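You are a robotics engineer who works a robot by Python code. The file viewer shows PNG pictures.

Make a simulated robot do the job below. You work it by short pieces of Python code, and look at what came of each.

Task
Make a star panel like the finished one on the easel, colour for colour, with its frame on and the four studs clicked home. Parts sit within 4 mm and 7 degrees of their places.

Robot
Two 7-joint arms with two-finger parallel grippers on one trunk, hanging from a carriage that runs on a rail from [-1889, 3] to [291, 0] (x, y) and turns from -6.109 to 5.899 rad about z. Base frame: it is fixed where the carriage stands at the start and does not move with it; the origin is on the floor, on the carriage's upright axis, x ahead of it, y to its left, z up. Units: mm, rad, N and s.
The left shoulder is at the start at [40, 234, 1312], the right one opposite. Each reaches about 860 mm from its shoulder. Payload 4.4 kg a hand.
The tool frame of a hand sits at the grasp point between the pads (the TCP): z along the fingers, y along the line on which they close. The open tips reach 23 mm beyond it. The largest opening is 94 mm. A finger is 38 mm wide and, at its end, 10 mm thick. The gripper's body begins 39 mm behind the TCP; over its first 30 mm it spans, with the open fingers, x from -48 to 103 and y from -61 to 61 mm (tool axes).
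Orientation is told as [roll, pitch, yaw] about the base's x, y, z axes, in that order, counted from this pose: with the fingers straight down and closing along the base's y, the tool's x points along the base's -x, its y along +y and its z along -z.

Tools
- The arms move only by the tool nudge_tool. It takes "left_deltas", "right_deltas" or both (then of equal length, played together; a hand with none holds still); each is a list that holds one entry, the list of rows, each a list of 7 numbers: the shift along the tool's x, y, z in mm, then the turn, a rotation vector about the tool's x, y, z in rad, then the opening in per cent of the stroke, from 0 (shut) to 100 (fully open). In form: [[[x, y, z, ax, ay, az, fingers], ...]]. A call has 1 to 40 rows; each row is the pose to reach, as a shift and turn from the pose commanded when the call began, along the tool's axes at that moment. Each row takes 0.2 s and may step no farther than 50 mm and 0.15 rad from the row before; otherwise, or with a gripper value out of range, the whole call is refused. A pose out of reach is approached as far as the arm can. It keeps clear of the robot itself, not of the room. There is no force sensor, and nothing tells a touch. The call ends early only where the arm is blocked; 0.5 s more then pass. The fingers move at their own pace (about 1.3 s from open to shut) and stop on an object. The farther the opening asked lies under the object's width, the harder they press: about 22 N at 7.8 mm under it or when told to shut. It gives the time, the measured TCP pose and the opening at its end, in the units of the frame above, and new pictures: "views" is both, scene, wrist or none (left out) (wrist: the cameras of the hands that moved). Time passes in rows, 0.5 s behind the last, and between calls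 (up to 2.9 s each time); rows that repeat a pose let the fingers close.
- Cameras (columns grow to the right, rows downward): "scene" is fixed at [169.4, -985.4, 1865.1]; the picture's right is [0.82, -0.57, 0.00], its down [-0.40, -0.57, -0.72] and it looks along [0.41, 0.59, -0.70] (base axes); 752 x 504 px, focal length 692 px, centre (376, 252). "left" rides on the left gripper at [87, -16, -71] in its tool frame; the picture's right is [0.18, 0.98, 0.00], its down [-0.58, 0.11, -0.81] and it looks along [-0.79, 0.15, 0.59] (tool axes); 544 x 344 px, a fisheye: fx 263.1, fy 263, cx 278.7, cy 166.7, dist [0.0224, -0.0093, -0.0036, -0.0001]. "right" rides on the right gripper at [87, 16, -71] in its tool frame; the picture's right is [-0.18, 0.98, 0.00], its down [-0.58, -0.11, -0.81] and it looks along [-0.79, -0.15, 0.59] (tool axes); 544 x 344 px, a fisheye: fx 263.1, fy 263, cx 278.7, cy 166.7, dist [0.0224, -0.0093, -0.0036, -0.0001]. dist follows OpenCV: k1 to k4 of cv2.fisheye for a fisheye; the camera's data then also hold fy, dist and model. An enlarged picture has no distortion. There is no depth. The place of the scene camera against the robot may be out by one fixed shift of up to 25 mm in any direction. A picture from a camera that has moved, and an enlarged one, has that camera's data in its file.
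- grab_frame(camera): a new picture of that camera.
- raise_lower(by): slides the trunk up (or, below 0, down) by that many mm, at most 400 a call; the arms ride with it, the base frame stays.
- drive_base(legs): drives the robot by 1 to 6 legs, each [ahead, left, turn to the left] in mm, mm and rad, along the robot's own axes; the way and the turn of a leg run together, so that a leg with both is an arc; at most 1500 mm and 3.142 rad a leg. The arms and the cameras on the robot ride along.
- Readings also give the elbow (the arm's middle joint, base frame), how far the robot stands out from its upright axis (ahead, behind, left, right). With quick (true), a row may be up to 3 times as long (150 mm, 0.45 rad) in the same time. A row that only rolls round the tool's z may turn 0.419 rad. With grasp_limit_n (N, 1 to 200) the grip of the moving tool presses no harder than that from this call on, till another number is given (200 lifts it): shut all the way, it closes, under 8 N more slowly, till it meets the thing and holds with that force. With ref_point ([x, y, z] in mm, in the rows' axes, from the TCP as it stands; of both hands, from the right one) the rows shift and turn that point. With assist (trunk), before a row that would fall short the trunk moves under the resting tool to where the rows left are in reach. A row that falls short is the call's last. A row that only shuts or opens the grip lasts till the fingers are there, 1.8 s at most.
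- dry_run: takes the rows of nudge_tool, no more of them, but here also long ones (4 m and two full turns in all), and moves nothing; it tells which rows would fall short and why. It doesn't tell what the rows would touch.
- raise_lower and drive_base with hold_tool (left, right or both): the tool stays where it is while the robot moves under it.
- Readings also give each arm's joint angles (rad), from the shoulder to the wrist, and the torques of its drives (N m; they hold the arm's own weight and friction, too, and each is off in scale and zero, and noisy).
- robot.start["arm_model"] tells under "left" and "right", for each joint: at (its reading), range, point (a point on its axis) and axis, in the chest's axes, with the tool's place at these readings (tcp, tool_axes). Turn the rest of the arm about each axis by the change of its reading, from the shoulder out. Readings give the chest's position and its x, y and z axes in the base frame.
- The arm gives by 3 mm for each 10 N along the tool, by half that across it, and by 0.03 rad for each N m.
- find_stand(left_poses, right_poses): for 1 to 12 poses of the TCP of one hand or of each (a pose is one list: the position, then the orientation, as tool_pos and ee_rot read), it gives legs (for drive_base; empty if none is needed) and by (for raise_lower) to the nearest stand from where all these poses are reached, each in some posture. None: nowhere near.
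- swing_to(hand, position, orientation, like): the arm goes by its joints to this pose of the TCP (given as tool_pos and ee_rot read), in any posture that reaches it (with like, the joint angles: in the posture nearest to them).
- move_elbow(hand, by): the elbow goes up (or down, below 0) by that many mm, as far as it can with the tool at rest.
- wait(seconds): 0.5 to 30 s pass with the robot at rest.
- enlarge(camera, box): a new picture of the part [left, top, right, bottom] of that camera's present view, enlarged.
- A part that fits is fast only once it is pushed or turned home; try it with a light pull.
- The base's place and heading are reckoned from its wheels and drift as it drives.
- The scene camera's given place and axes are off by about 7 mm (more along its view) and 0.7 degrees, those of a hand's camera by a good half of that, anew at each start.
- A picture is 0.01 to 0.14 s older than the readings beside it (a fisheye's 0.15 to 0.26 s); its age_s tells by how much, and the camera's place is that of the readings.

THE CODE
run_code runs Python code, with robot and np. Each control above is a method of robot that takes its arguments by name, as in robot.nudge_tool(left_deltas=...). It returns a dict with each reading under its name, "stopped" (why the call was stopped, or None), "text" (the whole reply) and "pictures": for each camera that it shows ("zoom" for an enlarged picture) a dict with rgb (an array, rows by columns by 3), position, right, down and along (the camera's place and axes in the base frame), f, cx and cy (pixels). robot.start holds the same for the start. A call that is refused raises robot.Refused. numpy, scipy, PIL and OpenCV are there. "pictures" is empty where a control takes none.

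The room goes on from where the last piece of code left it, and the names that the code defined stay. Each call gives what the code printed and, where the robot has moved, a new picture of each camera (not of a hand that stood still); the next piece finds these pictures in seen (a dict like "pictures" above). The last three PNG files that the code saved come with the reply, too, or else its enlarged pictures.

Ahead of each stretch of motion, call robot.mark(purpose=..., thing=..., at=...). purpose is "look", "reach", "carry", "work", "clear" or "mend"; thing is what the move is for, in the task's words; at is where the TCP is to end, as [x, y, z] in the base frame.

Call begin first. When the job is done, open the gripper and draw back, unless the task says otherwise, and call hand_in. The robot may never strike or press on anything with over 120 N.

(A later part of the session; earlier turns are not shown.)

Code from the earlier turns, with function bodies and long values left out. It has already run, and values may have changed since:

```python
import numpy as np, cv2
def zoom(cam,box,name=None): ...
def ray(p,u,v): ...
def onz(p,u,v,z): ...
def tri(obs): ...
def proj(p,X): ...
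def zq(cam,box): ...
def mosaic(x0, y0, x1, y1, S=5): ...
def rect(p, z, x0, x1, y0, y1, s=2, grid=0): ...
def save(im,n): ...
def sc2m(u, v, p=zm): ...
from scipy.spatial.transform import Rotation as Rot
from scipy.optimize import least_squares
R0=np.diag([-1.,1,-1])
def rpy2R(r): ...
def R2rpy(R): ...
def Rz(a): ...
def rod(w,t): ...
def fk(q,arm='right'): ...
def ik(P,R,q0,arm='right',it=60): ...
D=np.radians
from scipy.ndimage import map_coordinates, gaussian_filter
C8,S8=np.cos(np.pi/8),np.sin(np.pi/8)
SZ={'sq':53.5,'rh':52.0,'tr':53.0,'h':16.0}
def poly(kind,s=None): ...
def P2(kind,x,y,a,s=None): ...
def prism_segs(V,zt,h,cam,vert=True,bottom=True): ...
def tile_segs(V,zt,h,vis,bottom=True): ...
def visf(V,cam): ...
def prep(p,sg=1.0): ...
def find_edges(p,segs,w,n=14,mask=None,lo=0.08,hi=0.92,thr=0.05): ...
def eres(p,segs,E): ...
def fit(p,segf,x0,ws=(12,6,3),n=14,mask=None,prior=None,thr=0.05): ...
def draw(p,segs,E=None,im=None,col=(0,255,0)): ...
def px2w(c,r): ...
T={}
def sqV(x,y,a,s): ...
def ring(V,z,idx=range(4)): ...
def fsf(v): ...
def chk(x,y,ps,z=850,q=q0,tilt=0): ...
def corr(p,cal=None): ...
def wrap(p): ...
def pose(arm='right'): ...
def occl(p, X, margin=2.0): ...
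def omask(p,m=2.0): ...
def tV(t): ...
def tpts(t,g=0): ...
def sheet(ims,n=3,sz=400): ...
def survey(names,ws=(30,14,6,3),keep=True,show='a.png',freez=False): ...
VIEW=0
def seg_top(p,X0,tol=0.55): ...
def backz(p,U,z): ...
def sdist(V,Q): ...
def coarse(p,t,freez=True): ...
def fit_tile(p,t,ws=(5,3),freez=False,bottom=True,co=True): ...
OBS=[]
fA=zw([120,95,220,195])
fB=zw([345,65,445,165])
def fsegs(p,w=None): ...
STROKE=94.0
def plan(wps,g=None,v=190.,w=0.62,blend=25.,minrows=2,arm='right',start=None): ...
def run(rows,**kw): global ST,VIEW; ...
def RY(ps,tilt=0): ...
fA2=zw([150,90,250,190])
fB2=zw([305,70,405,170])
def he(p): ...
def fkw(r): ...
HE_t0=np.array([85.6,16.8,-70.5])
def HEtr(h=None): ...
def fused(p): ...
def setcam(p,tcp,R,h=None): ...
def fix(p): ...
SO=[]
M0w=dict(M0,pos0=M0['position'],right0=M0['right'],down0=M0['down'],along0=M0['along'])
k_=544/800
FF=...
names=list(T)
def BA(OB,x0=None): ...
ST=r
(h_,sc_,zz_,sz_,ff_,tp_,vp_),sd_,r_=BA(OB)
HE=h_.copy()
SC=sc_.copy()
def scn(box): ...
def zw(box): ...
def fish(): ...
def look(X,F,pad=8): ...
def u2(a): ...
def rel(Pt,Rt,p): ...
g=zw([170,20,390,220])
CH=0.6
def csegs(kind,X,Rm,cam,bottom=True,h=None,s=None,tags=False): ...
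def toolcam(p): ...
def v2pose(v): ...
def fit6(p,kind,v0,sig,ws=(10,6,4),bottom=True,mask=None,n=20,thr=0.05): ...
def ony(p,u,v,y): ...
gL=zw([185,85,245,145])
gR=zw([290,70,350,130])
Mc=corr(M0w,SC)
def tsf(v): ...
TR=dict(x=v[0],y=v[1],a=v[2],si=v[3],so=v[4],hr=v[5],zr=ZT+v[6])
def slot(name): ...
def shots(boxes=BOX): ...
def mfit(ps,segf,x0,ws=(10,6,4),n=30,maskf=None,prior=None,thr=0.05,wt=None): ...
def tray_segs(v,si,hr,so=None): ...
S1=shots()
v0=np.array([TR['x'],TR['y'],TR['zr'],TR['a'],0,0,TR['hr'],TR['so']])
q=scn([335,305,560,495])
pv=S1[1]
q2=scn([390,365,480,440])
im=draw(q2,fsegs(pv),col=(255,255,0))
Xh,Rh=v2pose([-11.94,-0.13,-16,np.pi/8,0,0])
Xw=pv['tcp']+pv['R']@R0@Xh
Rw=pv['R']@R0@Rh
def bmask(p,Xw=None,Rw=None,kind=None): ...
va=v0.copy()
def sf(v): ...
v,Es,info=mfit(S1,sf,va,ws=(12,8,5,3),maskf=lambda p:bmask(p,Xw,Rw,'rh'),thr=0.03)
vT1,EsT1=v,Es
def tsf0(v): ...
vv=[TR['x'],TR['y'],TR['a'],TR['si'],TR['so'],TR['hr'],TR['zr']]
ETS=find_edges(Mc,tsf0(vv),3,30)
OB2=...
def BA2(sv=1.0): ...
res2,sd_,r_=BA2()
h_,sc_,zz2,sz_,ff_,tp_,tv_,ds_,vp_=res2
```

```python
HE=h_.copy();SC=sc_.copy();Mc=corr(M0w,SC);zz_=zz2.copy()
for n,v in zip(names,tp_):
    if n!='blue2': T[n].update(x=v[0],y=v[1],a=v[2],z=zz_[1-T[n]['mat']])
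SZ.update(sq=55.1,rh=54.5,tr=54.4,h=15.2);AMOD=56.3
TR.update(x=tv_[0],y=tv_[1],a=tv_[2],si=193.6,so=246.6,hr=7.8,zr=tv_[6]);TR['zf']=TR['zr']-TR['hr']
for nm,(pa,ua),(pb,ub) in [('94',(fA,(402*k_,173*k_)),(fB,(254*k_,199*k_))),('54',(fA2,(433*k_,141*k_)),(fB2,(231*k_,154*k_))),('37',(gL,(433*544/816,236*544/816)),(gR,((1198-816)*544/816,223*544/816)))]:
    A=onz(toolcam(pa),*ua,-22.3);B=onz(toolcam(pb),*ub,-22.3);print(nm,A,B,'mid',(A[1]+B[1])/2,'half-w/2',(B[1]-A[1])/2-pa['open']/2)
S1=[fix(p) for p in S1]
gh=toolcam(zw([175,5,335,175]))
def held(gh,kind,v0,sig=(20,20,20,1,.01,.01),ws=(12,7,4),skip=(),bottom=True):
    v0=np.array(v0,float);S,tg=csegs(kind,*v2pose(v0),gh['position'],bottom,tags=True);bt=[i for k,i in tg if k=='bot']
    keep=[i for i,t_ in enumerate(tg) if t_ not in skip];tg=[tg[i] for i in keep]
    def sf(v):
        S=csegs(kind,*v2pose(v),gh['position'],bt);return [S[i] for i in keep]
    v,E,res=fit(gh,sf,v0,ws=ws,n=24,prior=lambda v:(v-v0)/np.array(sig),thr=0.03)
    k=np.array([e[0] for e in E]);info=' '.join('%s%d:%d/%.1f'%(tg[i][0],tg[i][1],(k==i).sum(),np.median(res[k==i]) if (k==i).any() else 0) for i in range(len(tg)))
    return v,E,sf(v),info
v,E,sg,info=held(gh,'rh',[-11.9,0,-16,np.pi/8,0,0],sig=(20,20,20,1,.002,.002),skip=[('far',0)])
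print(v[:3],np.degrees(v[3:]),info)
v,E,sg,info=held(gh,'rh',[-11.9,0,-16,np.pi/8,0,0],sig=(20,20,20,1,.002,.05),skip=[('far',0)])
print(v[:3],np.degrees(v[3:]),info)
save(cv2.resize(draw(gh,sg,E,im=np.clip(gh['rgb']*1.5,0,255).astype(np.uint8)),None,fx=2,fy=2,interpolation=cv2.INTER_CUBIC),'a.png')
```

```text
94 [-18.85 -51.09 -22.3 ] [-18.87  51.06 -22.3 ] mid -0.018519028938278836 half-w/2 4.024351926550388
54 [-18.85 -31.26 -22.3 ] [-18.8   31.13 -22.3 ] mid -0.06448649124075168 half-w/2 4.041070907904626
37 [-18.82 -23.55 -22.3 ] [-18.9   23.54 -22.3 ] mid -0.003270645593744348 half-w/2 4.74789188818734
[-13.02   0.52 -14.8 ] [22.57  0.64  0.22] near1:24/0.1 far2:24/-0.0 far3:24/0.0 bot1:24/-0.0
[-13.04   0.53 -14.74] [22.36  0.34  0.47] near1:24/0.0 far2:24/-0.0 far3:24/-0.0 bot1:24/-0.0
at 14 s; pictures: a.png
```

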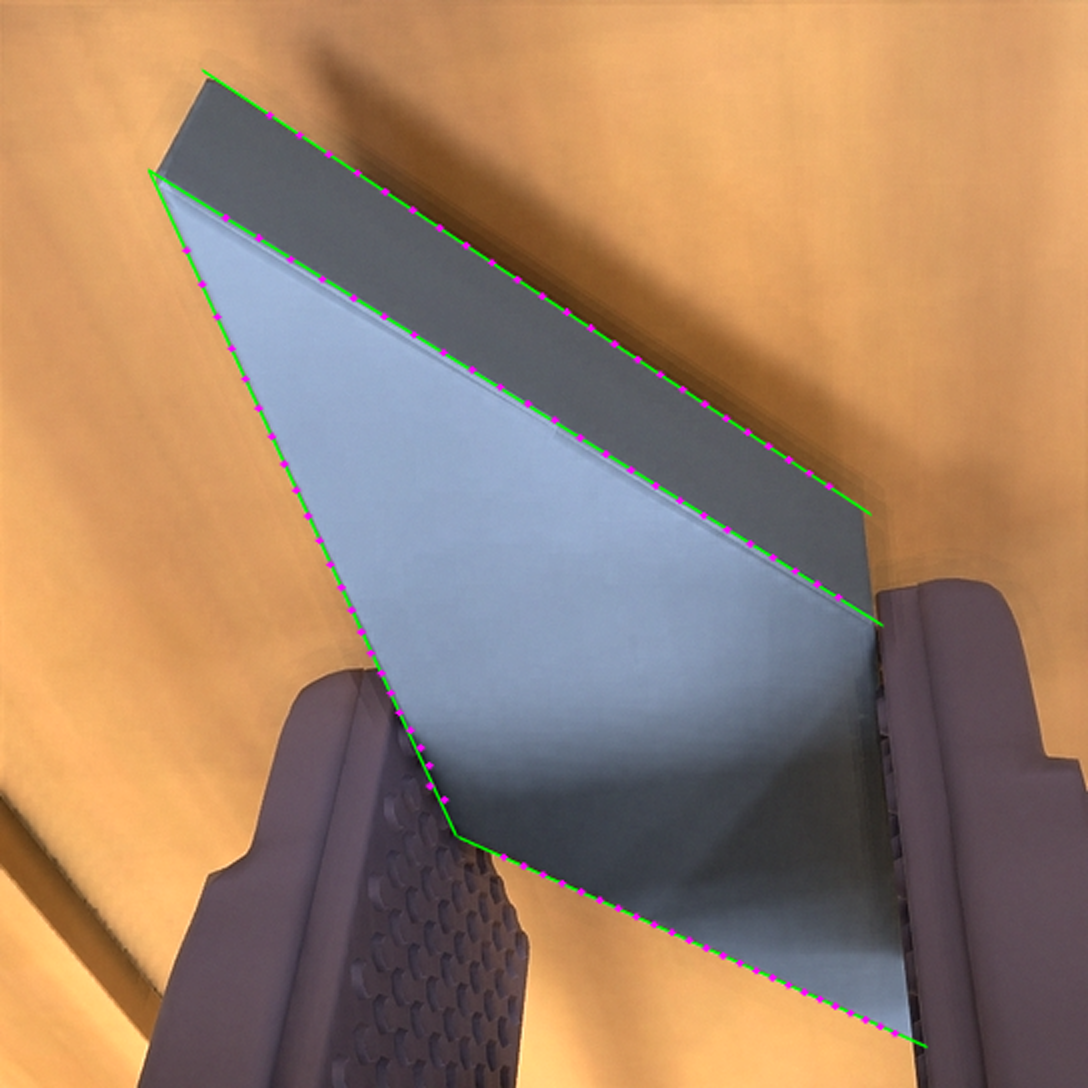

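```python
def trial(gh,free_y=False,CHv=0.6):
    global CH;CH=CHv
    def sf(v):
        S=csegs('rh',*v2pose([v[0],v[5] if free_y else 0,v[1],np.pi/8+v[6],0,v[2]]),gh['position'],[1],h=v[4],s=v[3]);return S[1:]
    v,E,res=fit(gh,sf,[-13,-15.5,0.01,54.5,15.2,0,0],ws=(8,5,3),n=24,thr=0.03,prior=lambda v:[v[5],v[6]/0.0005])
    print(v[:2],np.degrees(v[2]),v[3:6],np.degrees(v[6]),np.percentile(abs(res),[50,80]));return v,sf(v)
for q in (gh,toolcam(g)):
    for c_ in (0.6,0.3): trial(q,CHv=c_)
CH=0.6
# profile across the right edge, in mm of hand y
import matplotlib;matplotlib.use('Agg');import matplotlib.pyplot as plt
fig,ax=plt.subplots(2,2,figsize=(14,9))
for q,a_ in ((toolcam(gR),ax[0,0]),(toolcam(g),ax[0,1])):
    for x_ in (-19,-16,-12,-8):
        ys=np.linspace(16,25,200);U=proj(q,np.c_[np.full(200,x_),ys,np.full(200,-16.)])
        a_.plot(ys,map_coordinates(q['rgb'][...,2].astype(float),[U[:,1]-.5,U[:,0]-.5],order=1))
    a_.grid()
q=toolcam(gL)
for x_ in (-30,-26,-22):
    ys=np.linspace(-23,-16,200);U=proj(q,np.c_[np.full(200,x_),ys,np.full(200,-16.)]);ax[1,0].plot(ys,map_coordinates(q['rgb'][...,2].astype(float),[U[:,1]-.5,U[:,0]-.5],order=1))
ax[1,0].grid()
q=toolcam(gR)
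for y_ in (12,14,16):
    xs=np.linspace(-38,-18,400);U=proj(q,np.c_[xs,np.full(400,y_),np.full(400,-16.)]);ax[1,1].plot(xs-(y_-12),map_coordinates(q['rgb'][...,2].astype(float),[U[:,1]-.5,U[:,0]-.5],order=1))
ax[1,1].grid();plt.tight_layout();plt.savefig('a.png')
```

```text
[-12.06 -16.25] -0.19562519170423454 [54.88 15.9   0.  ] 0.00016137046179392242 [0.06 0.27]
[-12.06 -16.55] -0.19549393879339969 [54.88 15.3   0.  ] 0.0001630943383005091 [0.06 0.27]
[-11.54 -16.73] -0.21357215758647666 [55.18 16.82  0.  ] -0.00034975247362711544 [0.14 0.42]
[-11.54 -17.03] -0.21350893295178416 [55.18 16.23  0.  ] -0.00034940817536098056 [0.14 0.42]
Traceback (most recent call last):
  File "code40", line 12, in <module>
    import matplotlib;matplotlib.use('Agg');import matplotlib.pyplot as plt
    ^^^^^^^^^^^^^^^^^
ModuleNotFoundError: No module named 'matplotlib'
at 14 s; pictures: none, as the robot has not moved
```

```python
def prof(q,X): U=proj(q,X);return map_coordinates(q['rgb'][...,2].astype(float),[U[:,1]-.5,U[:,0]-.5],order=1).round().astype(int)
ys=np.arange(17.5,21,0.1);q=toolcam(gR);print(ys)
for x_ in (-18,-16): print(prof(q,np.c_[np.full(len(ys),x_),ys,np.full(len(ys),-16.5)]))
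ys=np.arange(-21,-17.5,0.1);q=toolcam(gL);print(ys)
for x_ in (-28,-24): print(prof(q,np.c_[np.full(len(ys),x_),ys,np.full(len(ys),-16.5)]))
xs=np.arange(-28,-21,0.15);q=toolcam(gR);print(xs);print(prof(q,np.c_[xs,np.full(len(xs),14),np.full(len(xs),-16.5)]))
```

```text
[17.5 17.6 17.7 17.8 17.9 18.  18.1 18.2 18.3 18.4 18.5 18.6 18.7 18.8 18.9 19.  19.1 19.2 19.3 19.4 19.5 19.6 19.7 19.8 19.9 20.  20.1 20.2 20.3
 20.4 20.5 20.6 20.7 20.8 20.9]
[134 134 133 132 133 134 134 134 132 131 129 122 113 106  94  88  77  65  52  34  34  36  36  34  30  26  53  68  75  77  78  78  78  78  78]
[124 124 125 125 125 124 123 123 122 122 117 104  90  81  76  73  70  54  45  17   4   5   4   8  14  34  61  68  74  79  79  78  78  78  79]
[-21.  -20.9 -20.8 -20.7 -20.6 -20.5 -20.4 -20.3 -20.2 -20.1 -20.  -19.9 -19.8 -19.7 -19.6 -19.5 -19.4 -19.3 -19.2 -19.1 -19.  -18.9 -18.8 -18.7
 -18.6 -18.5 -18.4 -18.3 -18.2 -18.1 -18.  -17.9 -17.8 -17.7 -17.6]
[ 49  49  48  47  47  48  48  48  48  47  46  44  46  45  44  43  43  42  71 117 125 132 145 150 150 148 148 147 148 146 148 147 147 147 148]
[ 35  34  34  31  33  32  30  29  31  29  29  26  28  26  25  25  23  20  56 107 116 122 135 139 140 141 140 138 138 139 139 139 137 137 139]
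[-28.   -27.85 -27.7  -27.55 -27.4  -27.25 -27.1  -26.95 -26.8  -26.65 -26.5  -26.35 -26.2  -26.05 -25.9  -25.75 -25.6  -25.45 -25.3  -25.15 -25.
 -24.85 -24.7  -24.55 -24.4  -24.25 -24.1  -23.95 -23.8  -23.65 -23.5  -23.35 -23.2  -23.05 -22.9  -22.75 -22.6  -22.45 -22.3  -22.15 -22.   -21.85
 -21.7  -21.55 -21.4  -21.25 -21.1 ]
[ 64  62  65  65  67  67  67  68  69  70  71  71  64  64  88  97 108 114 107  98 104 116 122 128 134 137 136 139 138 140 138 139 139 139 138 138 136
 135 135 135 135 134 134 135 133 134 134]
at 14 s; pictures: none, as the robot has not moved
```

```python
SZ.update(sq=55.25,rh=54.8,tr=54.5,h=15.9);CH=0.5
PL={}   # placed tiles in tray frame: name -> (kind,x,y,a)
def slotT(name):
    k,i=name[:2],int(name[2]);a=AMOD
    if k=='rh': th=D(22.5+45*i);r_=a*C8;ang=th
    if k=='sq': th=D(45+90*i);r_=(a*(1+np.sqrt(.5))-a/2)*np.sqrt(2);ang=0
    if k=='tr': th=D(90*i);ang=th+np.pi;r_=a*(1+np.sqrt(.5))-0.53-SZ['tr']/np.sqrt(2)/2
    return np.r_[r_*u2(th),ang]
def prism_hit(cam,X,kind,Xc,Rm,m):
    V=poly(kind);e=np.roll(V,-1,0)-V;nr=np.c_[e[:,1],-e[:,0]];nr/=np.linalg.norm(nr,axis=1)[:,None]
    N=np.r_[np.c_[nr,np.zeros(len(V))],[[0,0,1],[0,0,-1]]];b=np.r_[(nr*V).sum(1),0,SZ['h']]+m
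    c=Rm.T@(cam-Xc);d=Rm.T@(X-Xc)-c;num=b-N@c;den=N@d
    with np.errstate(divide='ignore',invalid='ignore'): t=num/den
    tn=max(0,t[den<0].max(initial=0));tf=min(1,t[den>0].min(initial=1))
    return tn<tf
def tileW(vT,x):
    X,Rm=v2pose(vT);return X+Rm@np.array([x[0],x[1],SZ['h']-TR['hr']]),Rm@Rz(x[2])
def occl(p,X,margin=1.5):
    R=p['R'];c=R.T@(p['position']-p['tcp']);x=(np.atleast_2d(X)-p['tcp'])@R;w=p['open']/2+0.4
    out=np.zeros(len(x),bool)
    for lo,hi in [([-19,w,-40],[19,w+10,23]),([-19,-w-10,-40],[19,-w,23]),([-19,w,-40],[19,w+14,1]),([-19,-w-14,-40],[19,-w,1]),([-28,-58,-200],[28,58,-39]),([-22,w+3,-45],[22,w+16,-27]),([-22,-w-16,-45],[22,-w-3,-27])]:
        lo=np.array(lo)-margin;hi=np.array(hi)+margin;d=x-c
        t1=(lo-c)/d;t2=(hi-c)/d;tn=np.minimum(t1,t2).max(1);tf=np.maximum(t1,t2).min(1)
        out|=(tn<tf)&(tn<1)&(tf>0)
    return out
def smask(p,prisms,m=1.0):
    def f(X,u): return occl(p,X)[0] or any(prism_hit(p['position'],X,k,Xc,Rm,mm if mm is not None else m) for k,Xc,Rm,mm in prisms)
    return f
def heldW(p,vh):
    Xh,Rh=v2pose(vh);return p['tcp']+p['R']@R0@Xh,p['R']@R0@Rh
def fit_tray(ps,hk=None,vh=None,ws=(20,11,6,3),v0=None):
    v0=np.array([TR['x'],TR['y'],TR['zr'],TR['a'],0,0]) if v0 is None else v0
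    X,Rm=v2pose(v0);c=Rm.T@(ps[0]['position']-X);nr=np.array([[0,1],[-1,0],[0,-1],[1,0]]);dn=nr@c[:2]
    idx=[0,1,2,3]+[4+i for i in range(4) if dn[i]<TR['si']/2-35]+[8,9,10,11]
    def sf(v):
        S=tray_segs(v,TR['si'],TR['hr'],TR['so']);return [S[i] for i in idx]
    pr=[(k,*tileW(v0,x),1.0) for k,x in PL.values()]
    if hk: pr.append((hk,*heldW(ps[0],vh),2.0))
    v,Es,info=mfit(ps,sf,v0,ws=ws,maskf=lambda p:smask(p,pr),thr=0.03,prior=lambda v:np.r_[(v[:3]-v0[:3])/2,(v[3:]-v0[3:])/0.002])
    return v,Es,sf(v),info
def tool_for(vT,x,vh,p,dz=0):
    """tool pose (picture world) that puts the held tile at x (tray frame), dz above the floor"""
    Xs,Rs=tileW(vT,x);Xh,Rh=v2pose(vh);Rt=Rs@Rh.T
    return Xs+[0,0,dz]-Rt@Xh,Rt@R0
def held_in_tray(vT,vh,p):
    X,Rm=v2pose(vT);Xw,Rw=heldW(p,vh);x=Rm.T@(Xw-X);Rr=Rm.T@Rw
    return np.r_[x[:2],np.arctan2(Rr[1,0],Rr[0,0])],x[2]-(SZ['h']-TR['hr']),np.degrees([Rr[2,1],-Rr[2,0]])
def wrapa(a,m=2*np.pi): return (a+m/2)%m-m/2
vh=np.array([-12.06,0,-16.3,np.pi/8,0,0])
vT,Es,sg,info=fit_tray(S1,'rh',vh);print(vT[:3],np.degrees(vT[3:]),info)
x,dz,tl=held_in_tray(vT,vh,S1[0]);goal=slotT('rh4');goal[2]-=np.pi;print('held',x,dz,tl,'goal',goal)
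Pt,Rt=rel(*tool_for(vT,goal,vh,S1[0],1.5),S1[0])
rows=plan([(Pt,Rt)],g=0,v=50,minrows=3);print(np.array(rows))
r=run(rows)
S2=shots()
vT,Es,sg,info=fit_tray(S2,'rh',vh);print(vT[:3],np.degrees(vT[3:]),info)
x,dz,tl=held_in_tray(vT,vh,S2[0]);print('held err',x[:2]-goal[:2],np.degrees(x[2]-goal[2]),'height',dz,tl)
save(sheet([draw(p,sg+csegs('rh',*heldW(p,vh),p['position']),E) for p,E in zip(S2,Es)],3,544),'a.png')
```

```text
[ 661.4  -497.4   843.51] [ 1.88 -0.    0.01] 0:43/0.2 1:29/-0.3 2:22/0.1 4:47/-0.1 5:25/1.0 7:34/-0.1 8:14/0.8 9:24/-0.5
held [-44.69 -13.69   0.4 ] 16.504721971709557 [ 0.07 -0.12] goal [-48.06 -19.91   0.39]
[[ 0.43 -0.79  1.88  0.    0.    0.    0.  ]
 [ 1.71 -3.15  7.51  0.    0.    0.    0.  ]
 [ 2.99 -5.52 13.13  0.    0.    0.01  0.  ]
 [ 3.42 -6.3  15.01  0.    0.    0.01  0.  ]]
rows 4 stopped None tcp [625.1, -517.2, 869.6] rot [0.11 0.06 1.43] w 37.2 q [0.094, 1.763, -1.515, 1.845, 1.079, -0.166, 0.925] chest z 1314.0
[ 659.78 -495.21  844.24] [ 1.77 -0.02  0.13] 0:37/0.2 1:32/-0.1 2:19/0.0 4:39/-0.3 5:20/1.6 7:23/-0.1 8:13/1.6 9:18/-0.2
held err [ 0.69 -0.75] -0.3202427409732281 height 1.005635488739685 [ 0.09 -0.12]
at 15 s; pictures: scene, right, a.png
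```

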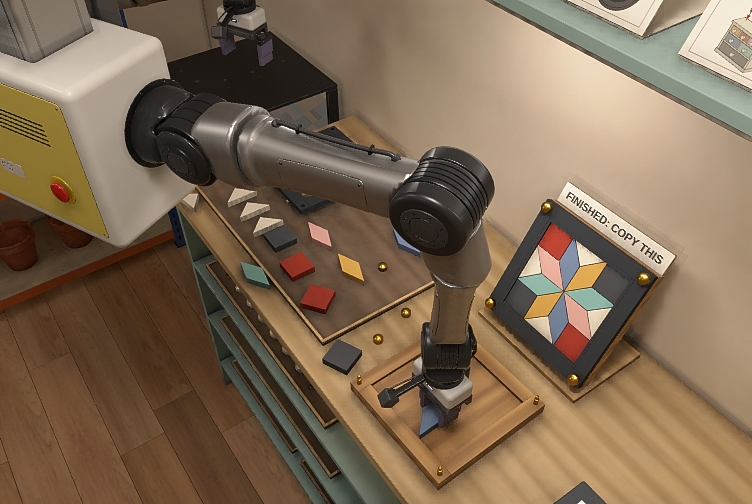

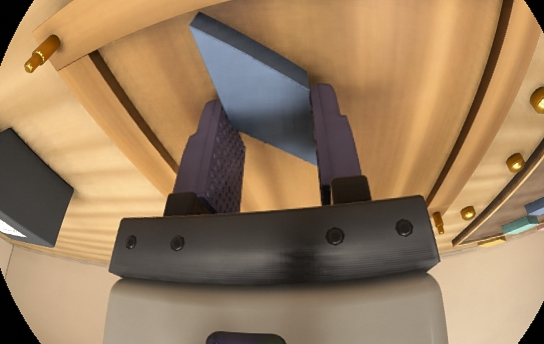

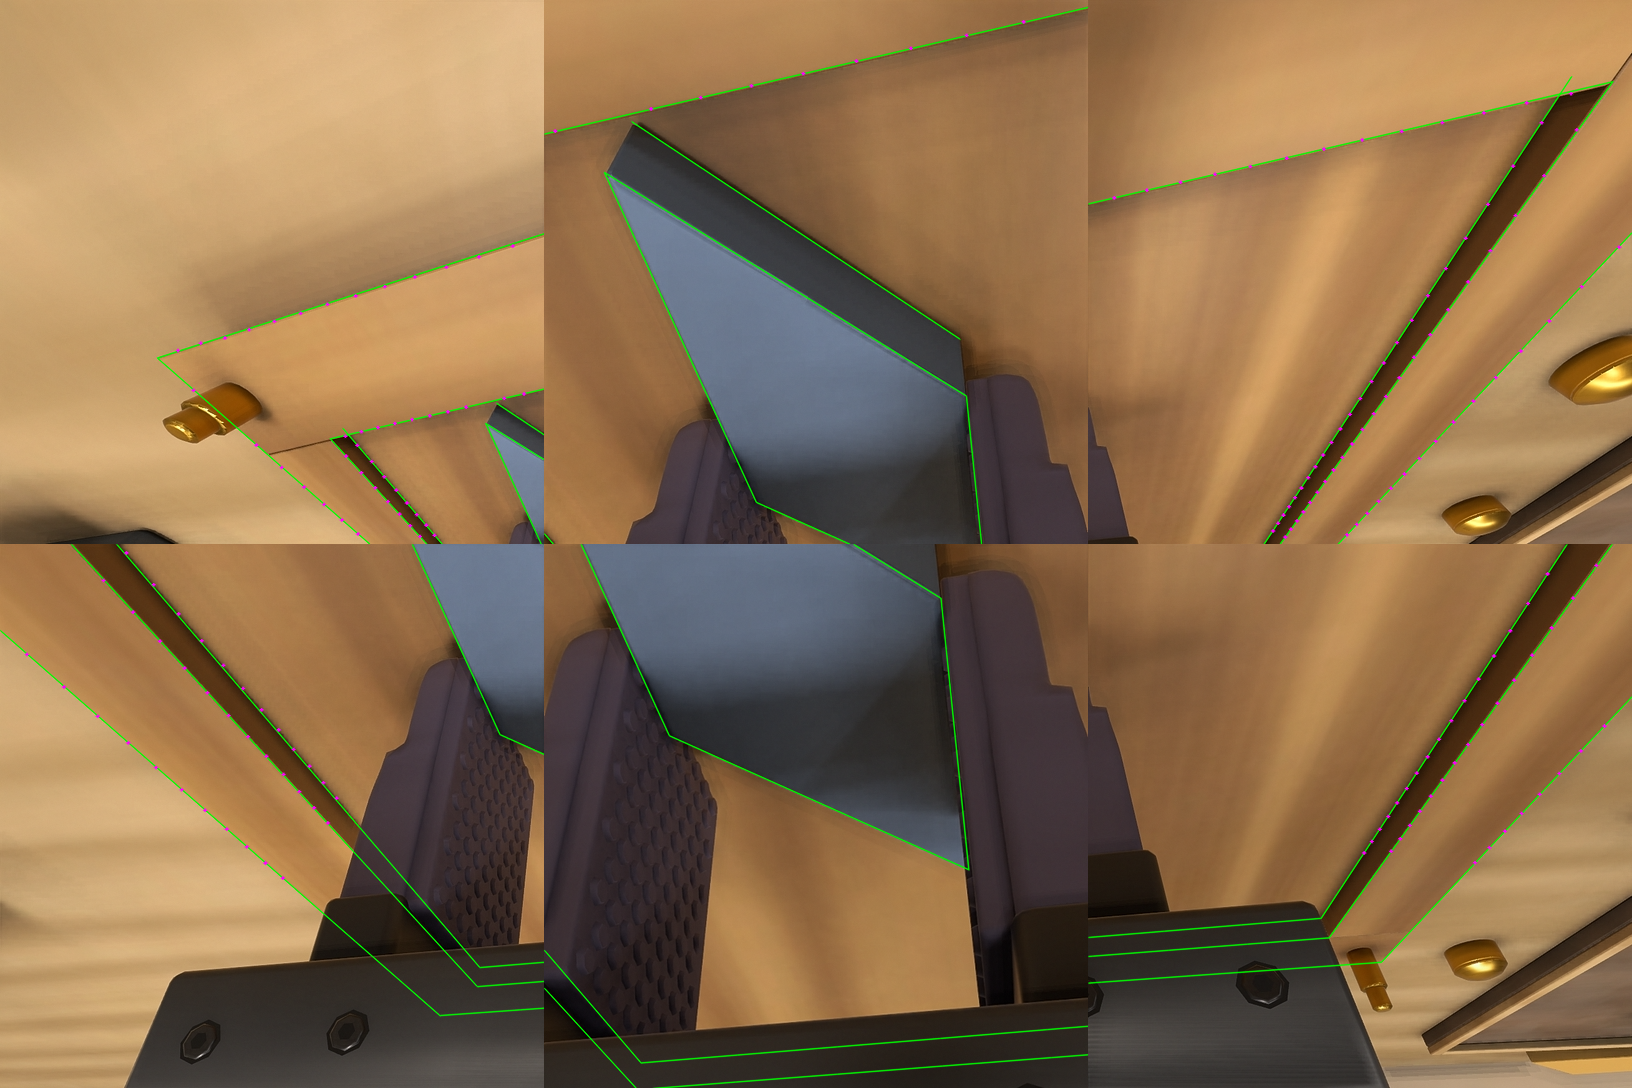

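```python
Pt,Rt=rel(*tool_for(vT,goal,vh,S2[0],0.0),S2[0])
rows=plan([(Pt,Rt)],g=0,v=50,minrows=2);print(np.array(rows))
r=run(rows)
S3=shots()
vT,Es,sg,info=fit_tray(S3,'rh',vh);print(vT[:3],np.degrees(vT[3:]),info)
x,dz,tl=held_in_tray(vT,vh,S3[0]);print('held err',x[:2]-goal[:2],np.degrees(x[2]-goal[2]),'height',dz,tl)
for q in (S1[0],S2[0],S3[0]): print(q['tcp0r'],q['pos0']-q['R']@HE_t0)
```

```text
[[ 0.34  0.42  0.51  0.    0.   -0.    0.  ]
 [ 0.67  0.85  1.02  0.    0.   -0.01  0.  ]]
rows 2 stopped None tcp [626.7, -515.6, 869.4] rot [-0.34  0.29  2.06] w 37.2 q [0.101, 1.761, -1.518, 1.85, 1.061, -0.182, 0.934] chest z 1314.0
[ 660.72 -493.41  844.91] [ 2.54 -0.34  0.23] 0:36/0.2 1:32/-0.1 2:19/0.1 4:39/-0.2 5:20/1.1 7:23/-0.0 8:13/1.3 9:18/-0.2
held err [-0.1  -1.08] -0.5153381320995174 height 0.19043041302424868 [ 0.05 -0.04]
[ 629.4 -511.5  884.7] [ 629.02 -512.61  884.18]
[ 625.1 -517.2  869.6] [ 625.23 -516.89  869.89]
[ 626.7 -515.6  869.4] [ 624.67 -516.3   870.14]
at 16 s; pictures: scene, 138_zoom.png, 139_zoom.png, 140_zoom.png
```

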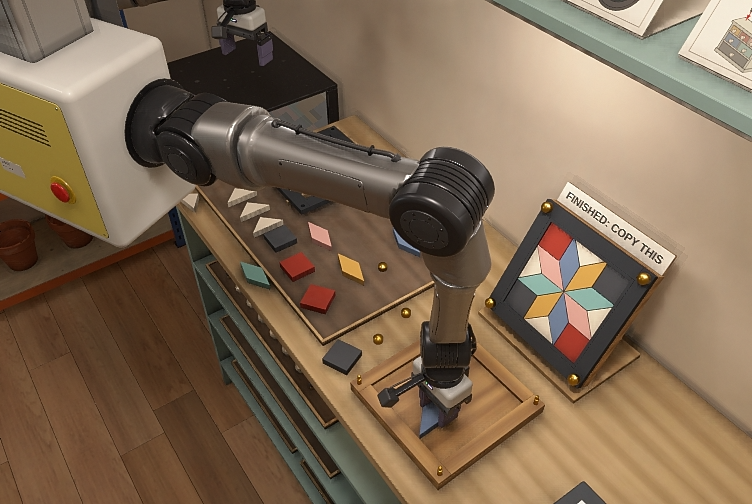

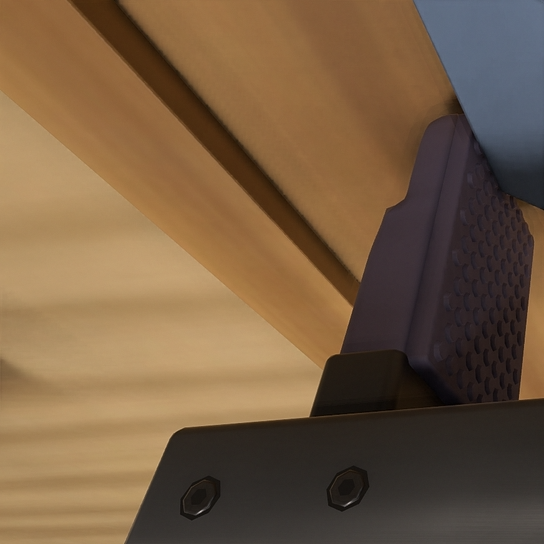

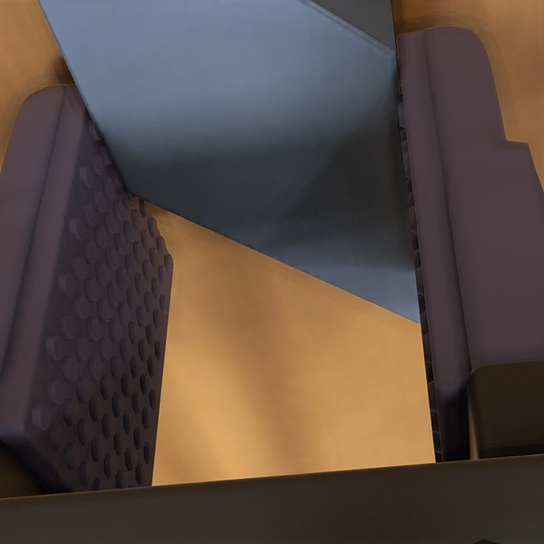

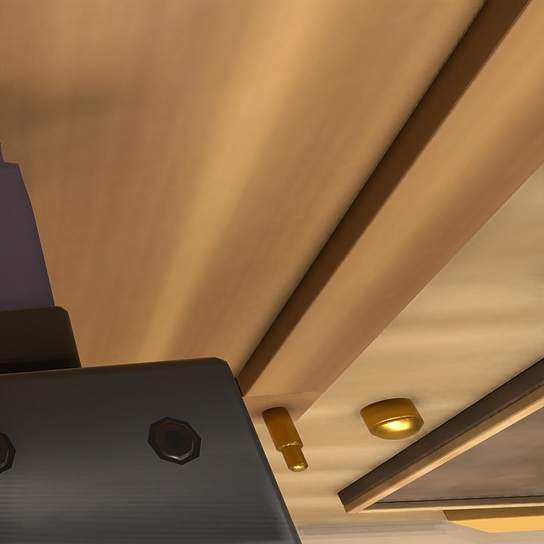

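```python
def settle(s=0.5):
    global ST,VIEW
    ST=robot.wait(seconds=s);VIEW+=1;print('settled',ST['clock'],ST['right_tool_pos'],np.degrees(ST['right_ee_rot']),ST['right_gripper_width'],ST['right_joint angles'])
settle()
S3=shots()
vT,Es,sg,info=fit_tray(S3,'rh',vh);print(vT[:3],np.degrees(vT[3:]),info)
x,dz,tl=held_in_tray(vT,vh,S3[0]);print('held err',x[:2]-goal[:2],np.degrees(x[2]-goal[2]),'height',dz,tl)
gh=toolcam(zw([175,5,335,175]));trial(gh,CHv=0.5)
save(np.zeros((8,8,3),np.uint8),'a.png')
```

```text
settled 16.0 [626.6, -515.6, 869.4] [-0.23  0.29  2.06] 37.2 [0.099, 1.761, -1.517, 1.848, 1.063, -0.18, 0.93]
[ 660.96 -494.36  845.2 ] [ 1.99 -0.02  0.1 ] 0:35/0.3 1:32/-0.0 2:19/0.0 4:39/-0.3 5:20/1.6 7:22/-0.0 8:13/1.3 9:19/-0.2
held err [-0.19 -0.5 ] 0.026677537298005177 height 0.1067070316976082 [-0.1   0.17]
[-11.66 -16.7 ] -0.19970473563682195 [55.1  16.56  0.  ] 0.00022454517749007007 [0.1  0.29]
at 16 s; pictures: scene, a.png
```

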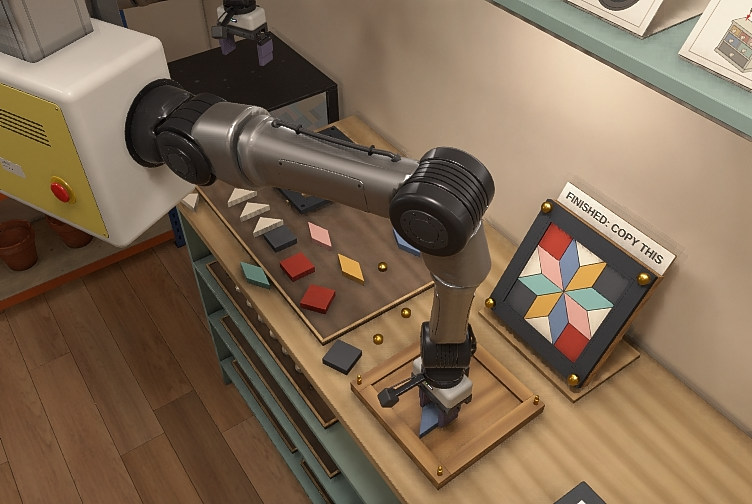

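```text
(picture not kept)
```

```python
vh[0]=-11.8;vh[2]=-16.5
x,dz,tl=held_in_tray(vT,vh,S3[0])
Pt,Rt=rel(*tool_for(vT,np.r_[goal[:2],x[2]],vh,S3[0],dz-0.2),S3[0])
rows=plan([(Pt,Rt)],g=0,v=50,minrows=1);rows=[rows[-1],rows[-1][:6]+[48/STROKE*100]];print(np.array(rows))
robot.mark(purpose="clear",thing="blue rhombus tile",at=list(Pt))
r=run(rows)
PL['rh4']=('rh',goal.copy())
def find_edges_tile(p,segs,ctr,w,n,mask,thr=0.04):
    G=prep(p);Hh,Ww=G[0].shape;out=[];ts=np.arange(-w-3,w+1.01,0.5);uc=proj(p,ctr)[0]
    for k,(A,B) in enumerate(segs):
        fr=np.linspace(.06,.94,n);X=A+fr[:,None]*(B-A)
        if ((X-p['position'])@p['along']).min()<10: continue
        U=proj(p,X);Tn=proj(p,X+(B-A)*1e-3)-U;Tn/=np.linalg.norm(Tn,axis=1)[:,None];N=np.c_[-Tn[:,1],Tn[:,0]]
        for j in range(n):
            u=U[j];nj=N[j]*np.sign(N[j]@(u-uc))
            if not(w+6<u[0]<Ww-w-6 and w+6<u[1]<Hh-w-6) or (mask and mask(X[j],u)): continue
            pts=u[None,None]+ts[:,None,None]*nj+np.array([-2,-1,0,1,2.])[None,:,None]*Tn[j]
            pr=np.stack([map_coordinates(g_,[pts[...,1]-.5,pts[...,0]-.5],order=1).mean(1) for g_ in G],1)
            ds=np.linalg.norm(pr-pr[:3].mean(0),axis=1);gr=(ds[2:]-ds[:-2]);gr[:5]=np.minimum(gr[:5],gr[5]);mx=gr.max()
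            if mx<thr: continue
            pk=[i for i in range(1,len(gr)-1) if gr[i]>=gr[i-1] and gr[i]>gr[i+1] and gr[i]>0.7*mx]
            if not pk: continue
            i=pk[0];den=gr[i-1]-2*gr[i]+gr[i+1];d=np.clip(0.5*(gr[i-1]-gr[i+1])/den,-1,1) if den<0 else 0
            out.append((k,fr[j],u+(ts[i+1]+0.5*d)*nj,nj,gr[i]))
    return out
def fit_tile_ms(ps,kind,posef,x0,others,sig,wmm=(2.0,1.0,0.7),n=20):
    x=np.array(x0,float);x0=x.copy();cam=ps[0]['position']
    sf=lambda x:csegs(kind,*posef(x),cam,False)
    for w in wmm:
        sg=sf(x);ctr=posef(x)[0];sc=[p['f']/max(30,(ctr-cam)@p['along']) for p in ps]
        Es=[find_edges_tile(p,sg,ctr,max(2.5,round(w*s_)),n,smask(p,others)) for p,s_ in zip(ps,sc)]
        def f(x):
            sg=sf(x);return np.concatenate([eres(p,sg,E)/s_/0.15 for p,E,s_ in zip(ps,Es,sc)]+[(x-x0)/np.array(sig)])
        x=least_squares(f,x,loss='cauchy',f_scale=max(1,w*1.5),x_scale='jac').x
    sg=sf(x);k=np.concatenate([[e[0] for e in E] for E in Es]);res=np.concatenate([eres(p,sg,E)/s_ for p,E,s_ in zip(ps,Es,sc)])
    info=' '.join('%d:%d/%.2f'%(i,(k==i).sum(),np.median(res[k==i])) for i in range(len(sg)) if (k==i).any())
    return x,Es,sg,info,np.array([(k==i).sum() for i in range(len(sg))])
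def fit_placed(ps,vT,which=None,hk=None,vh=None,update=True,wmm=(2.0,1.0,0.7)):
    ims=[p['rgb'].copy() for p in ps]
    for n in which or list(PL):
        k,x0=PL[n];oth=[(kk,*tileW(vT,xx),-0.6) for m,(kk,xx) in PL.items() if m!=n]
        if hk: oth.append((hk,*heldW(ps[0],vh),1.5))
        x,Es,sg,info,cnt=fit_tile_ms(ps,k,lambda x:tileW(vT,x),x0,oth,[.5,.5,.01],wmm)
        s=slotT(n);good=(cnt>=6).sum()>=3
        print(' ',n,'off slot',x[:2]-s[:2],'%.2f deg'%np.degrees(wrapa(x[2]-s[2],{'rh':np.pi,'sq':np.pi/2,'tr':2*np.pi}[k])),'| moved',x[:2]-x0[:2],info,'' if good else 'WEAK')
        if update and good: PL[n]=(k,x)
        for p,E,im in zip(ps,Es,ims): draw(p,sg,None,im=im)
    return ims
S4=shots()
vT,Es,sg,info=fit_tray(S4,v0=vT);print(vT[:3],np.degrees(vT[3:]),info)
ims=fit_placed(S4,vT);save(sheet(ims,3,544),'a.png')
```

```text
[[ 0.11  0.45  0.17 -0.   -0.    0.    0.  ]
 [ 0.11  0.45  0.17 -0.   -0.    0.   51.06]]
rows 2 stopped None tcp [625.3, -514.4, 869.4] rot [-0.23  0.29  2.06] w 47.8 q [0.105, 1.758, -1.52, 1.848, 1.056, -0.182, 0.939] chest z 1313.9
[ 661.31 -493.36  845.52] [ 2.11 -0.02  0.13] 0:35/0.3 1:33/-0.0 2:18/0.0 4:38/-0.3 5:18/1.7 7:23/-0.1 8:13/1.4 9:17/-0.2
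  rh4 off slot [-0.6  -0.14] -0.21 deg | moved [-0.6  -0.14] 0:31/0.10 1:30/-0.03 2:62/-0.02 3:26/-0.04
at 17 s; pictures: scene, right, a.png
```

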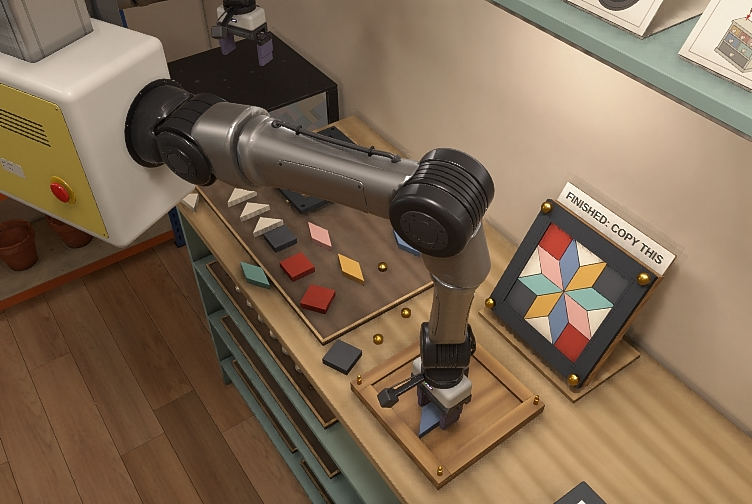

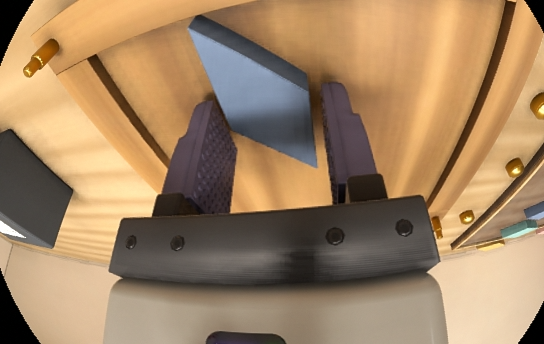

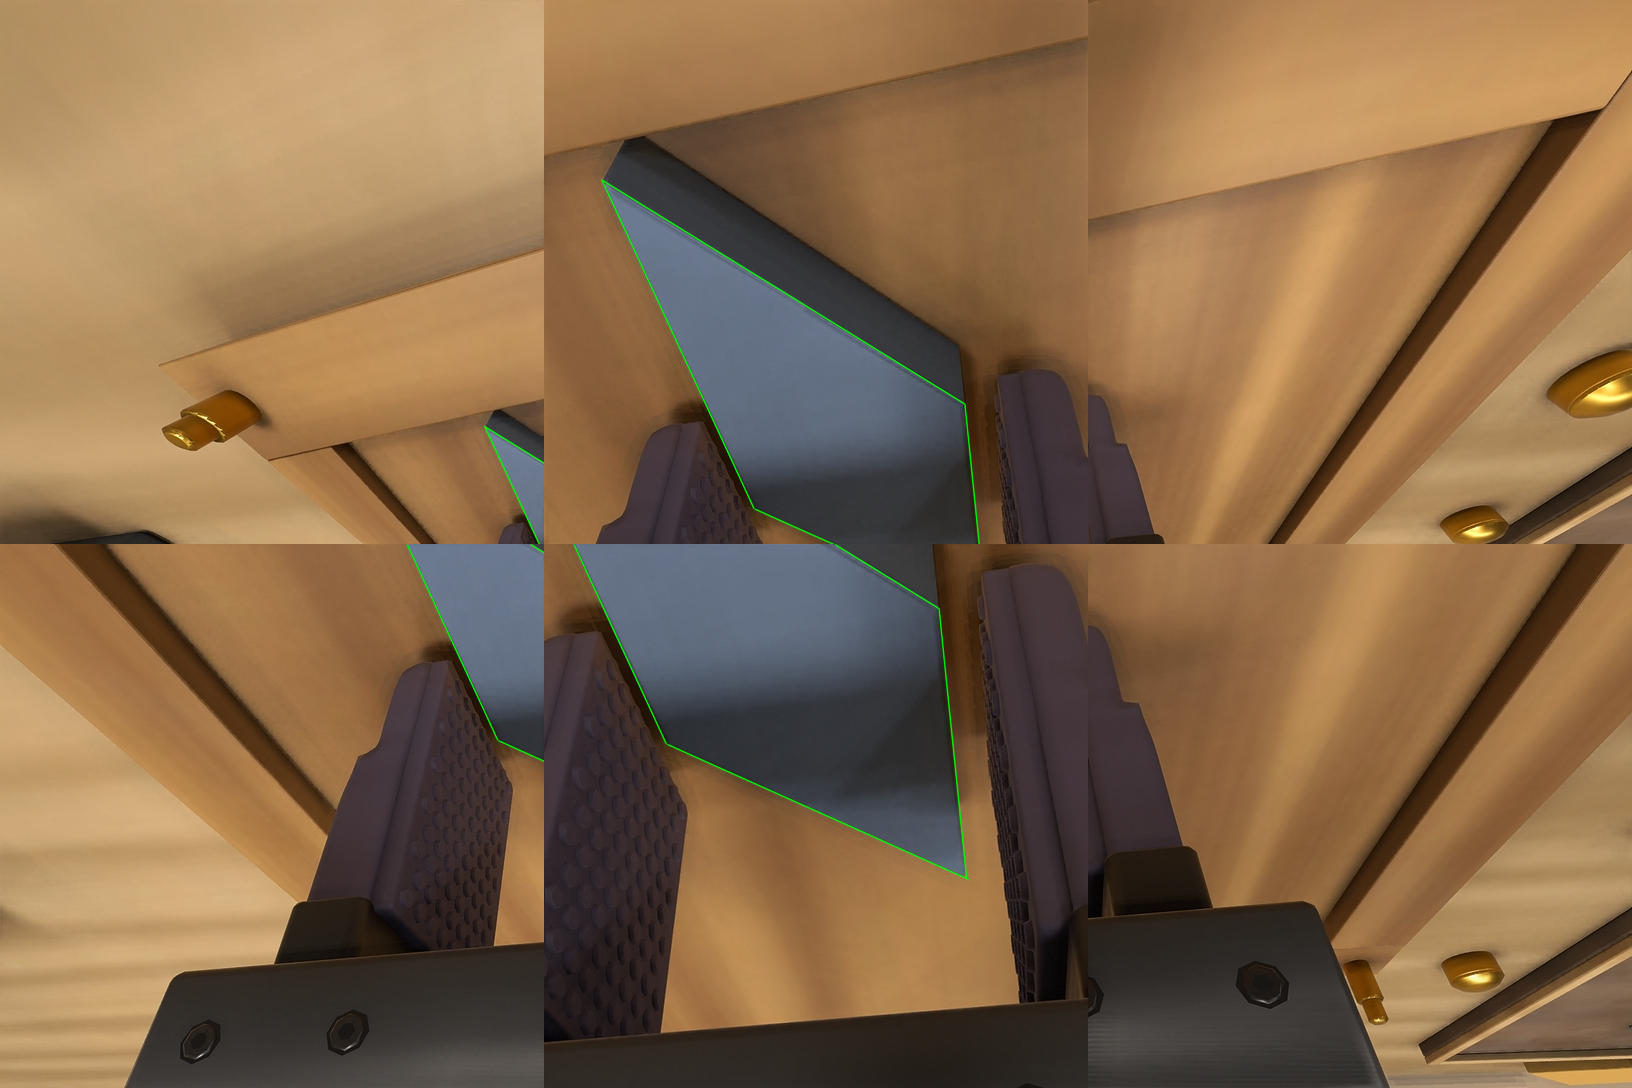

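```python
TR.update(x=661.0,y=-495.5,zr=844.3,a=D(1.95))
def yaw(R): return R2rpy(R)[2]
def grip_xy(t,ps,off):
    return np.array([t['x'],t['y']])+off*u2(ps)
def approach(name,ps,off,op,thing,hov=15,zt=912,rise=30,extra=None):
    t=T[name];xy=grip_xy(t,ps,off);P,R=pose();y0=yaw(R)
    robot.mark(purpose="reach",thing=thing,at=[float(xy[0]),float(xy[1]),float(t['z']+16.5)])
    d=xy-P[:2];L=np.linalg.norm(d);e=d/L;ze=t['z']+23+hov
    dy=wrapa(ps-y0) if abs(ps-y0)<np.pi else ps-y0
    w=[(P+[0,0,rise],R),(np.r_[P[:2]+e*min(45,L/3),zt],RY(y0+dy*min(45,L/3)/L)),(np.r_[xy-e*min(35,L/3),max(ze+12,zt-12)],RY(ps-dy*min(35,L/3)/L)),(np.r_[xy,ze],RY(ps))]
    w0=ST['right_gripper_width'];rows=plan(w,g=[(0,w0),(0.25,op)] if abs(op-w0)>3 else w0,blend=22)
    dr=robot.dry_run(right_deltas=[rows])['text']
    if 'every row is in reach' not in dr: print(dr);raise RuntimeError('reach')
    run(rows);settle()
def see_tile(name):
    t=T[name];F=fish();p=look(tpts(t,12),F)
    v=coarse(p,t,False)
    x,Es,sg,info,cnt=fit_tile_ms([p],t['k'],lambda x:(np.r_[x[0],x[1],x[3]],Rz(x[2])),[v[0],v[1],v[2],t['z']],[],[3,3,.05,2.0],wmm=(2,1.2,.8))
    print(name,'seen d',x[:2]-[t['x'],t['y']],'da %.2f'%np.degrees(x[2]-t['a']),'dz %.2f'%(x[3]-t['z']),info)
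    return p,x,draw(p,sg,Es[0])
t=T['yel1'];approach('yel1',t['a']-np.pi/8,13,48,'yellow rhombus tile')
p,x,im=see_tile('yel1');save(im,'a.png')
```

```text
rows 15 stopped None tcp [704.3, -121.2, 879.7] rot [-0.34 -0.11 67.15] w 47.8 q [0.504, 1.066, -1.196, 2.133, 0.841, -1.34, 0.326] chest z 1311.8
settled 21.1 [704.0, -121.2, 879.5] [-0.29 -0.06 67.09] 47.8 [0.504, 1.066, -1.196, 2.133, 0.841, -1.34, 0.328]
yel1 seen d [ 7.32 -6.68] da 14.47 dz -5.82 0:12/-0.02 1:6/0.08 2:6/-0.05 3:18/0.45
at 21 s; pictures: scene, right, a.png
```

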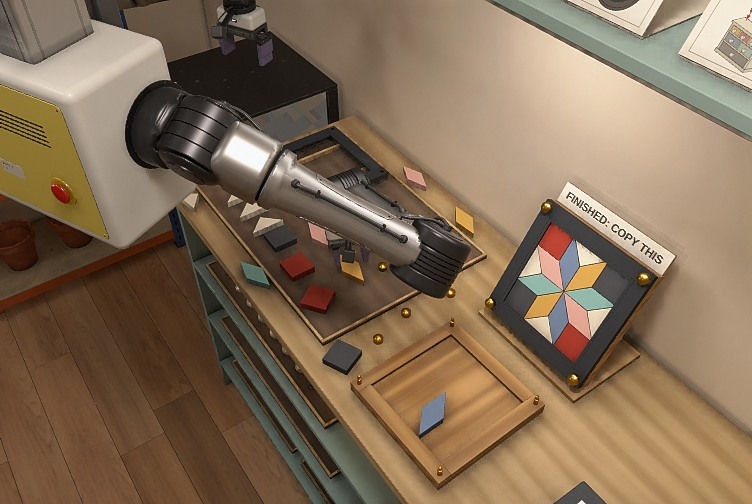

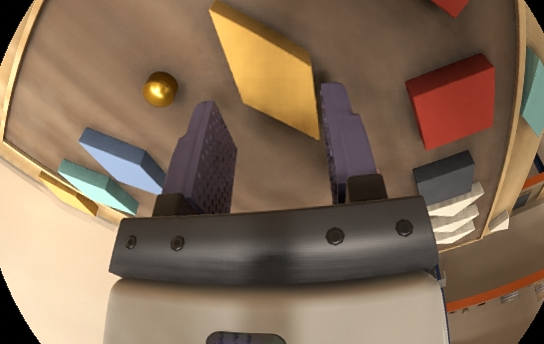

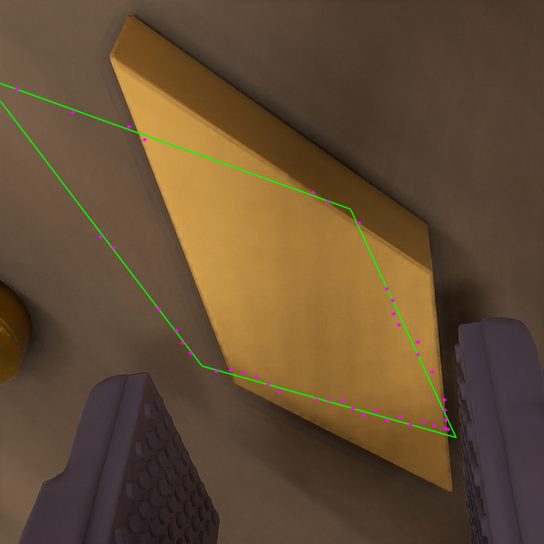

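```python
def coarse2(p,kind,x0,z,rng=6,arng=3,astep=1.0):
    G=[gaussian_filter(g_,2.0) for g_ in prep(p)];gx=np.stack([np.gradient(g_,axis=1) for g_ in G]);gy=np.stack([np.gradient(g_,axis=0) for g_ in G])
    best=(-1,None);dd=np.array([[i,j,0] for i in np.arange(-rng,rng+.1,.6) for j in np.arange(-rng,rng+.1,.6)])
    for da in D(np.arange(-arng,arng+.01,astep)):
        sg=csegs(kind,np.r_[x0[:2],z],Rz(x0[2]+da),p['position'],True);Xs=[];Ns=[]
        for A,B in sg:
            X=A+np.linspace(.08,.92,10)[:,None]*(B-A);Tn=proj(p,X+(B-A)*1e-3)-proj(p,X);Tn/=np.linalg.norm(Tn,axis=1)[:,None]
            ok=~occl(p,X,3);Xs.append(X[ok]);Ns.append(np.c_[-Tn[:,1],Tn[:,0]][ok])
        X=np.concatenate(Xs);N=np.concatenate(Ns)
        U=proj(p,(X[None]+dd[:,None]).reshape(-1,3));ui=np.clip(U.astype(int),0,543);N_=np.tile(N,(len(dd),1))
        e=np.linalg.norm(gx[:,ui[:,1],ui[:,0]]*N_[:,0]+gy[:,ui[:,1],ui[:,0]]*N_[:,1],axis=0)
        sc=np.sqrt(e).reshape(len(dd),-1).mean(1);i=sc.argmax()
        if sc[i]>best[0]: best=(sc[i],np.r_[x0[:2]+dd[i,:2],x0[2]+da])
    return best[1]
def see_tile(name,rng=6,arng=3):
    t=T[name];F=fish();p=look(tpts(t,12),F)
    v=coarse2(p,t['k'],np.array([t['x'],t['y'],t['a']]),t['z'],rng,arng)
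    x,Es,sg,info,cnt=fit_tile_ms([p],t['k'],lambda x:(np.r_[x[0],x[1],x[3]],Rz(x[2])),[v[0],v[1],v[2],t['z']],[],[3,3,.05,2.0],wmm=(2,1.2,.8))
    print(name,'seen d',x[:2]-[t['x'],t['y']],'da %.2f'%np.degrees(x[2]-t['a']),'dz %.2f'%(x[3]-t['z']),info)
    return p,x,draw(p,sg,Es[0])
p,x,im=see_tile('yel1');save(im,'a.png')
```

```text
yel1 seen d [0.88 1.91] da 0.03 dz -0.47 0:20/0.01 1:20/0.00 2:20/0.01 3:20/-0.01
at 21 s; pictures: a.png
```

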